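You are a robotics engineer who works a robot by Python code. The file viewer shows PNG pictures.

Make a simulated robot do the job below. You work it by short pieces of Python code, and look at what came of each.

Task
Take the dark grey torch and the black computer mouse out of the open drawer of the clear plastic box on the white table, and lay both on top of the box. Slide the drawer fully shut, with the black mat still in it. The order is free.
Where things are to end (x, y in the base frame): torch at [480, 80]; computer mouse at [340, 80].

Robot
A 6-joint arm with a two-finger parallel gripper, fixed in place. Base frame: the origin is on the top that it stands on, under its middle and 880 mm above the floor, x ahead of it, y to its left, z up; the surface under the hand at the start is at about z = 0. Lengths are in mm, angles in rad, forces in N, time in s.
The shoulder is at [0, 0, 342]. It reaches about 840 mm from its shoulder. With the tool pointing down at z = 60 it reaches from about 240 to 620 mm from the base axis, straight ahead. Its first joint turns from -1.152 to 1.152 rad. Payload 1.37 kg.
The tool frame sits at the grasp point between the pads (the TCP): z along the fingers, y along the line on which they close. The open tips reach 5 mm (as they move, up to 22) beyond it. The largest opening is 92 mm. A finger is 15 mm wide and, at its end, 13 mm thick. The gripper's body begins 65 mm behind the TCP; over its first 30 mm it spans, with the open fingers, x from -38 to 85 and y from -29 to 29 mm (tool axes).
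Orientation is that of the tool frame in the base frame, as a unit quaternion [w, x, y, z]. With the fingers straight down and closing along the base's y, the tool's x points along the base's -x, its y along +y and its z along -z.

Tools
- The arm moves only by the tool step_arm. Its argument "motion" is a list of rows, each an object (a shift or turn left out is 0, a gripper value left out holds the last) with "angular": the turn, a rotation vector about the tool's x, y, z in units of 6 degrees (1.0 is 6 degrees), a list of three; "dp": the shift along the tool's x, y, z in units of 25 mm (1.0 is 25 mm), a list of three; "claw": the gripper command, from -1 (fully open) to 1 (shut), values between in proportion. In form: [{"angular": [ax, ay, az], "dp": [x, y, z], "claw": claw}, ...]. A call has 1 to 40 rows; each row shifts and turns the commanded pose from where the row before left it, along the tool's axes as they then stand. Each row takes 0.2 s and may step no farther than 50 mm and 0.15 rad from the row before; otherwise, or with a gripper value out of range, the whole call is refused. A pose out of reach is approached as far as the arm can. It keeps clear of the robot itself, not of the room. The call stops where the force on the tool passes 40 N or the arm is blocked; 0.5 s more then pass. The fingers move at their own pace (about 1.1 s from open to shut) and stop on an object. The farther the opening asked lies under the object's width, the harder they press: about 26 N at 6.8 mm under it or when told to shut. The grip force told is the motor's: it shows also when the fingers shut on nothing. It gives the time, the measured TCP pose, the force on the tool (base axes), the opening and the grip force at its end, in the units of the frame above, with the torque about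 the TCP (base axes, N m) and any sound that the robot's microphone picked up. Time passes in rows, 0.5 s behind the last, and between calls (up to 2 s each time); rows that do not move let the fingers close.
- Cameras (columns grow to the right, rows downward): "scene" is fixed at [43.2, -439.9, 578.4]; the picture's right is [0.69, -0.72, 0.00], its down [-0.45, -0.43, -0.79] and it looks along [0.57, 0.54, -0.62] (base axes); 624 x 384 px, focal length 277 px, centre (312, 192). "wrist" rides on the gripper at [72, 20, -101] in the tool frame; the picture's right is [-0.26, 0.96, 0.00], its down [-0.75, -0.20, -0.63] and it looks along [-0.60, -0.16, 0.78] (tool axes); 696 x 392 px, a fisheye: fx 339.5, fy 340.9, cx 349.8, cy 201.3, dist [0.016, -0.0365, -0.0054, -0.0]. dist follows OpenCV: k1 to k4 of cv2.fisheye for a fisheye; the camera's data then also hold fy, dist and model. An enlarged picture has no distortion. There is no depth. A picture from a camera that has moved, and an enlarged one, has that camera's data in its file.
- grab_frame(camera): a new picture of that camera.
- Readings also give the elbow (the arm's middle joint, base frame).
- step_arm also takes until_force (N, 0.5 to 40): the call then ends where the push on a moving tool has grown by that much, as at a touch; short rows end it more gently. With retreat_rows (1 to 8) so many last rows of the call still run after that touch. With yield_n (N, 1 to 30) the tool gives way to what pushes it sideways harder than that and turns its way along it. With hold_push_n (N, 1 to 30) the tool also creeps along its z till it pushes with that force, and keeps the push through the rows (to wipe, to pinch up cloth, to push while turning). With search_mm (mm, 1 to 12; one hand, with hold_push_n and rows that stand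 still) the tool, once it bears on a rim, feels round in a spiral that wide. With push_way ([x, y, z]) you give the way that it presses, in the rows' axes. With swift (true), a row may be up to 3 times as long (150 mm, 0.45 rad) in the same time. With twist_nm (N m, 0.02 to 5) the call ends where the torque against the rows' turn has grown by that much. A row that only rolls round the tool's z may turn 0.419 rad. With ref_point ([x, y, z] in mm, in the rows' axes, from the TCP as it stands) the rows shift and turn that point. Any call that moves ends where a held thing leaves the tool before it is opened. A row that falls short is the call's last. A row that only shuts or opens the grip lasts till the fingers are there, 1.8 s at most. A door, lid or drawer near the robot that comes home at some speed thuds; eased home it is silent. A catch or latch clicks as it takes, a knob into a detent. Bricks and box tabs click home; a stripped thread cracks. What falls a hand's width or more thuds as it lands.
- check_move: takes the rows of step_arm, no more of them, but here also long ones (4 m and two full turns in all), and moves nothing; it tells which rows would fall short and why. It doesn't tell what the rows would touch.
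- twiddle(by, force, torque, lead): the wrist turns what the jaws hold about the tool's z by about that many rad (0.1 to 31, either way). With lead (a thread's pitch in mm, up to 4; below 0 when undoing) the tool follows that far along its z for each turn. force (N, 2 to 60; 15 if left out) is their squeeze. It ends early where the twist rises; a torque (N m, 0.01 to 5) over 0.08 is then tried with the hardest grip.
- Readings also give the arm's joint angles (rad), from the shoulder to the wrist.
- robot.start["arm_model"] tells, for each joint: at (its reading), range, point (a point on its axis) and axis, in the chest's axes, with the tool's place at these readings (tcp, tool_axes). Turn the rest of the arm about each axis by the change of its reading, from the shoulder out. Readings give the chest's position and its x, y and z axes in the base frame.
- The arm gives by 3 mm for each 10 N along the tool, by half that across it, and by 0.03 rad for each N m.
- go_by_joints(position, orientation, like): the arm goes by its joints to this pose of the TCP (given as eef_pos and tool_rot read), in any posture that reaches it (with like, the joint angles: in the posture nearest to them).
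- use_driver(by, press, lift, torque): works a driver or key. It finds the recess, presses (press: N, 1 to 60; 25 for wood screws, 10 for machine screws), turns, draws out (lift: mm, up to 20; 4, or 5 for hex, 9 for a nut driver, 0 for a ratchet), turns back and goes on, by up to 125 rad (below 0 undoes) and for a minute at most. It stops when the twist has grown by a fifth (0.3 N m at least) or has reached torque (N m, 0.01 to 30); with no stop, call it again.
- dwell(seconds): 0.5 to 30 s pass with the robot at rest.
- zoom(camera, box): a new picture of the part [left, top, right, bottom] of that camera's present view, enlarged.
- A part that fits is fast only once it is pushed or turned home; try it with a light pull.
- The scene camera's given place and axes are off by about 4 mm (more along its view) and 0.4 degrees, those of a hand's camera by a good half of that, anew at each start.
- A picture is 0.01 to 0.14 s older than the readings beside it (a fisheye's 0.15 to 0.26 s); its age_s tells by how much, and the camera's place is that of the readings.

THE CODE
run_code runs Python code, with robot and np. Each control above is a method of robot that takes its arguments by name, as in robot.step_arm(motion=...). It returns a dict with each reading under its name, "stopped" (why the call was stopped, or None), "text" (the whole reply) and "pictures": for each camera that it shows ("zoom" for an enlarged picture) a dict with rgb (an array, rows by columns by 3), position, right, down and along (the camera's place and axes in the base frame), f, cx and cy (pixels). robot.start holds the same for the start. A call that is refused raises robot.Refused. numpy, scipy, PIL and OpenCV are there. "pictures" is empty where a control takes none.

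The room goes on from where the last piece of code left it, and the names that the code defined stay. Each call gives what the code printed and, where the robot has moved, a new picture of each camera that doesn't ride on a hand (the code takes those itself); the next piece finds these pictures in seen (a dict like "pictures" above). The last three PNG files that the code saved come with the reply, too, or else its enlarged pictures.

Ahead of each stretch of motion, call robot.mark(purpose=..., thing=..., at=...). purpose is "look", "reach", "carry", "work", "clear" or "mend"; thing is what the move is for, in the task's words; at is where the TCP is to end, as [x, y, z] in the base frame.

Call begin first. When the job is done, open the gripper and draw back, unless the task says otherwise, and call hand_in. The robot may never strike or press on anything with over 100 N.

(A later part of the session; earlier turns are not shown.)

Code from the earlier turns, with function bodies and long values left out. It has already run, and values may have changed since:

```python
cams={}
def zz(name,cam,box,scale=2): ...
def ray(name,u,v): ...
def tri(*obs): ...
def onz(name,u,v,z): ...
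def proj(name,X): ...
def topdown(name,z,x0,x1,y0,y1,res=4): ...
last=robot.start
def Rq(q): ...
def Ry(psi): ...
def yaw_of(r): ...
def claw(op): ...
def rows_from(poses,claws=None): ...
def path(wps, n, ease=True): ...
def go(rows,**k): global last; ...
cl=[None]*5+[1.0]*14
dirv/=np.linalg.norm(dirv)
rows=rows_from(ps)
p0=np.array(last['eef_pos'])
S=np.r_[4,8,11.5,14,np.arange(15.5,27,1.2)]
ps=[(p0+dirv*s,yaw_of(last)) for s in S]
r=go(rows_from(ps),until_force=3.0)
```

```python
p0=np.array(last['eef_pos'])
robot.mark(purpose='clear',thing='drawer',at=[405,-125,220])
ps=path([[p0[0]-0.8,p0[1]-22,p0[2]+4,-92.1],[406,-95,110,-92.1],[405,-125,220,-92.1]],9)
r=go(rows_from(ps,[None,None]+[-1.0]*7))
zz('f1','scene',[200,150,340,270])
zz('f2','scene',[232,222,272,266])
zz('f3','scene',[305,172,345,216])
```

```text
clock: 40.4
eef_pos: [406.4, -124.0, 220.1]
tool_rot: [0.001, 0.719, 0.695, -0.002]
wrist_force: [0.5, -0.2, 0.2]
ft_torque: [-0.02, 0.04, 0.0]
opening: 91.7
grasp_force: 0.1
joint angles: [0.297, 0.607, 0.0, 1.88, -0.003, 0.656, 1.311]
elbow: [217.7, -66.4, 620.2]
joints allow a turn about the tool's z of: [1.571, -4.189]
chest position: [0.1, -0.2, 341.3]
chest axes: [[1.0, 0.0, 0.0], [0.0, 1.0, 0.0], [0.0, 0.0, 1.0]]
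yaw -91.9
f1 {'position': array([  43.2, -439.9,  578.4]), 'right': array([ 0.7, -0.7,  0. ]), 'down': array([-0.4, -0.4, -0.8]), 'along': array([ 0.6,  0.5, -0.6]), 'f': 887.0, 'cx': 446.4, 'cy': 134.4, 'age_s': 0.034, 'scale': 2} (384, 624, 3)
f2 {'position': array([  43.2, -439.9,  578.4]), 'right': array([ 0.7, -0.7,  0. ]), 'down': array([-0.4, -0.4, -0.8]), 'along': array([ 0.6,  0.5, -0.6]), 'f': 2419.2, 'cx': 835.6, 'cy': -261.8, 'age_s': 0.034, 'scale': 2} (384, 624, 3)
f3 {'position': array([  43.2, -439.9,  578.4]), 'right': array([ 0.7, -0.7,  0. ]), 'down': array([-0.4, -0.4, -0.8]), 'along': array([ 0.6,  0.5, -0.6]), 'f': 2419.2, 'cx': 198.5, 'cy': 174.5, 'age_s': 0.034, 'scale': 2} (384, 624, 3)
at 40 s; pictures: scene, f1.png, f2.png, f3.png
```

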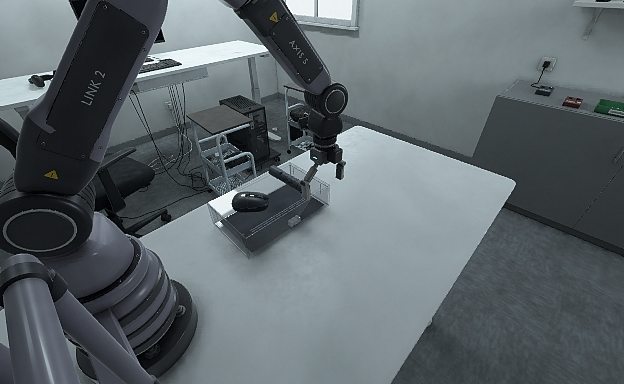

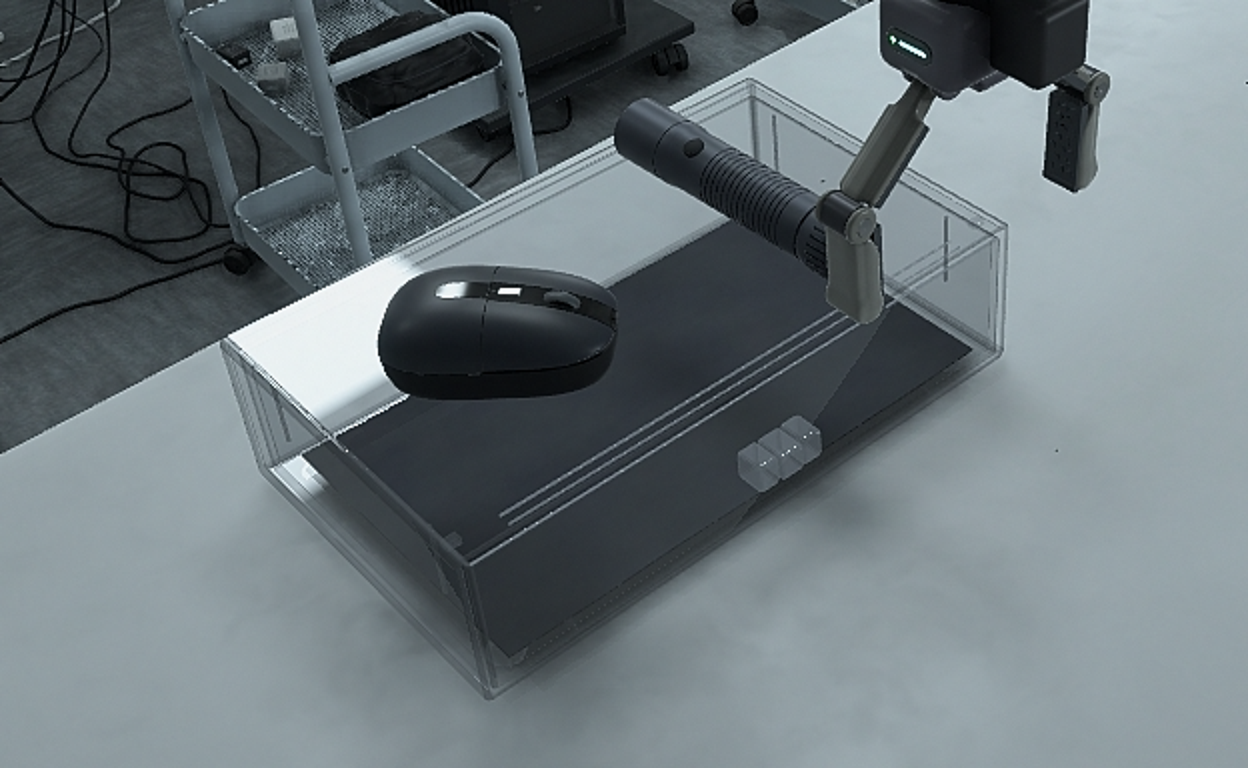

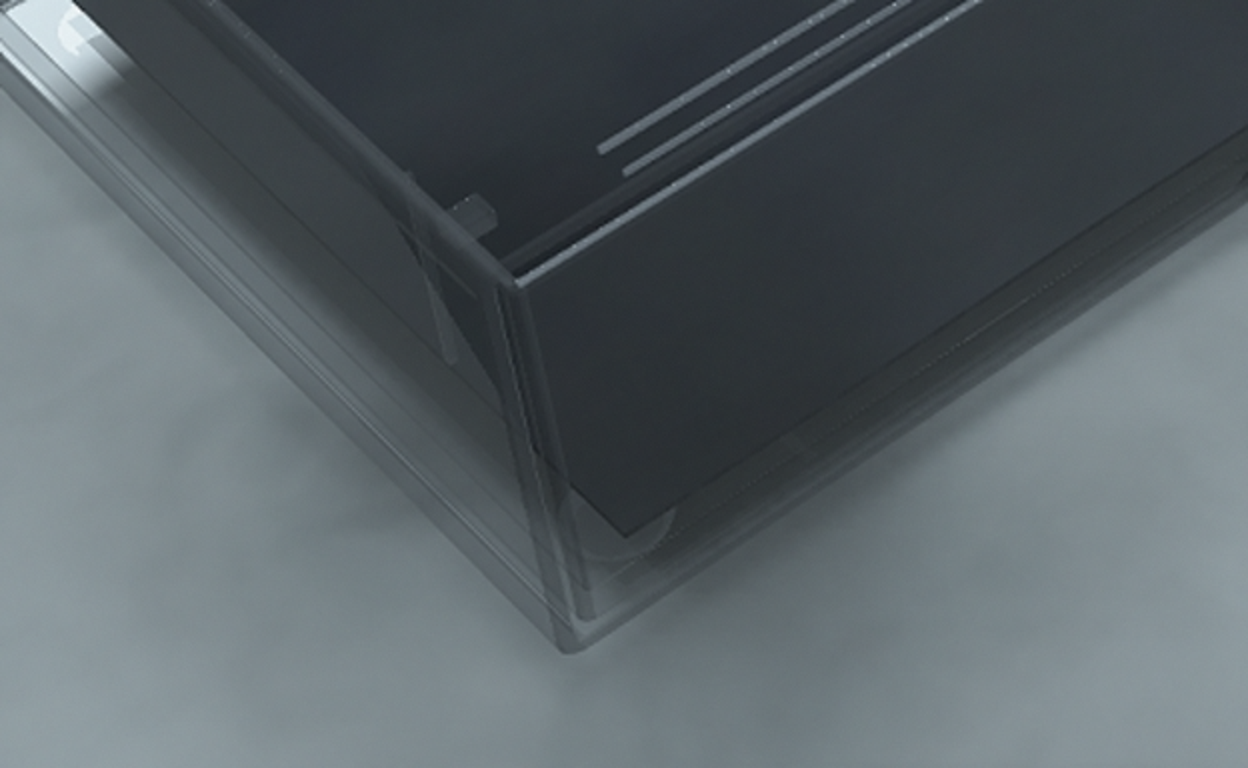

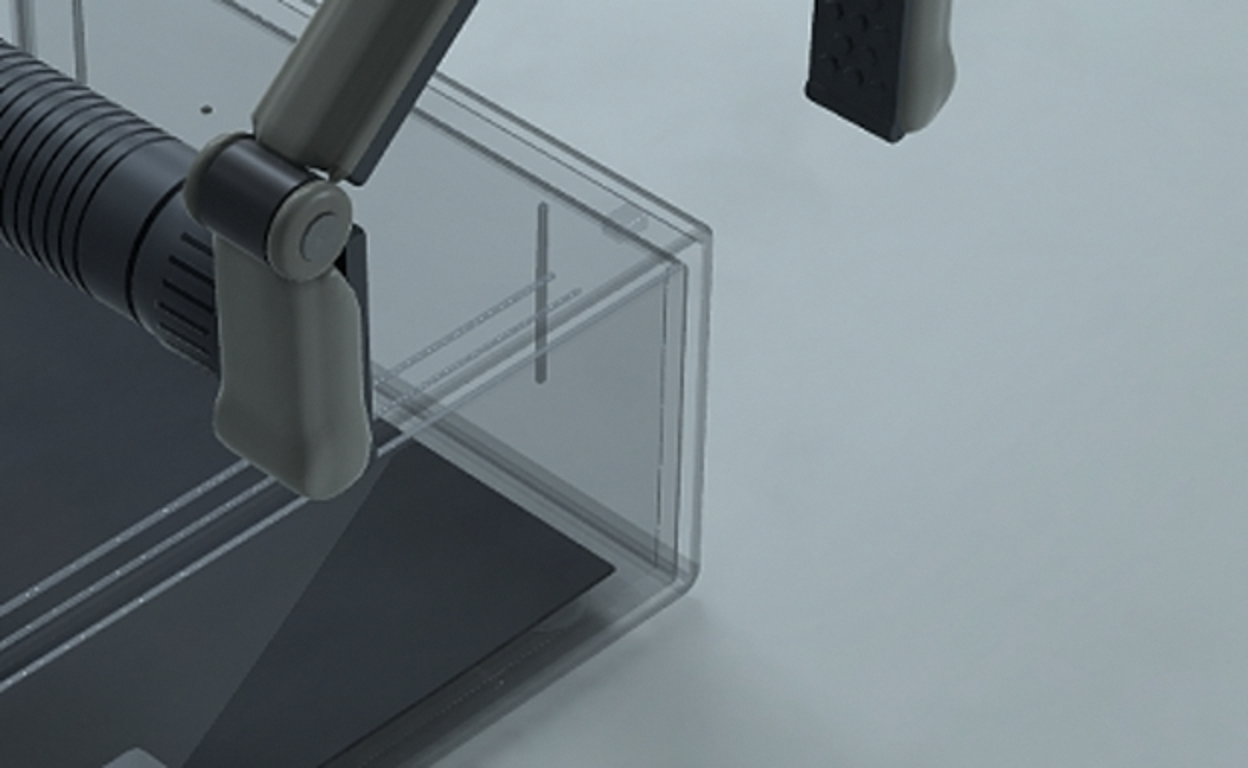

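```python
# scene bias from features measured up close by the wrist camera
b=np.array([353.1,-77,43])-onz('sB',395,509,43); print('bias',b)
white=onz('f1',509,291,43+74.5)+b
print('mouse middle',white+np.array([348.3-353.1,-70.5+77,0]))
tail=onz('ref',861,256,97.5)+b; btn0=onz('ref',695,149,111); btn1=onz('f1',693,147,111)
print('torch tail',tail+(btn1-btn0),'middle',tail+(btn1-btn0)+[0,72.5,0])
print('box shift',onz('f1',1008,226,81)-onz('ref',1011,228,81))
print('drawer corner',onz('f3',687,267,74),'box corner',onz('f3',711,231,81))
```

```text
bias [-4.8  3.4  0. ]
mouse middle [339.4  81.  117.5]
torch tail [480.7   5.6  97.5] middle [480.7  78.1  97.5]
box shift [0.2 2.  0. ]
drawer corner [560.9 -16.4  74. ] box corner [564.3 -18.6  81. ]
at 40 s; pictures: none, as the robot has not moved
```

Request:
hand_in()

```text
Handed in.
```

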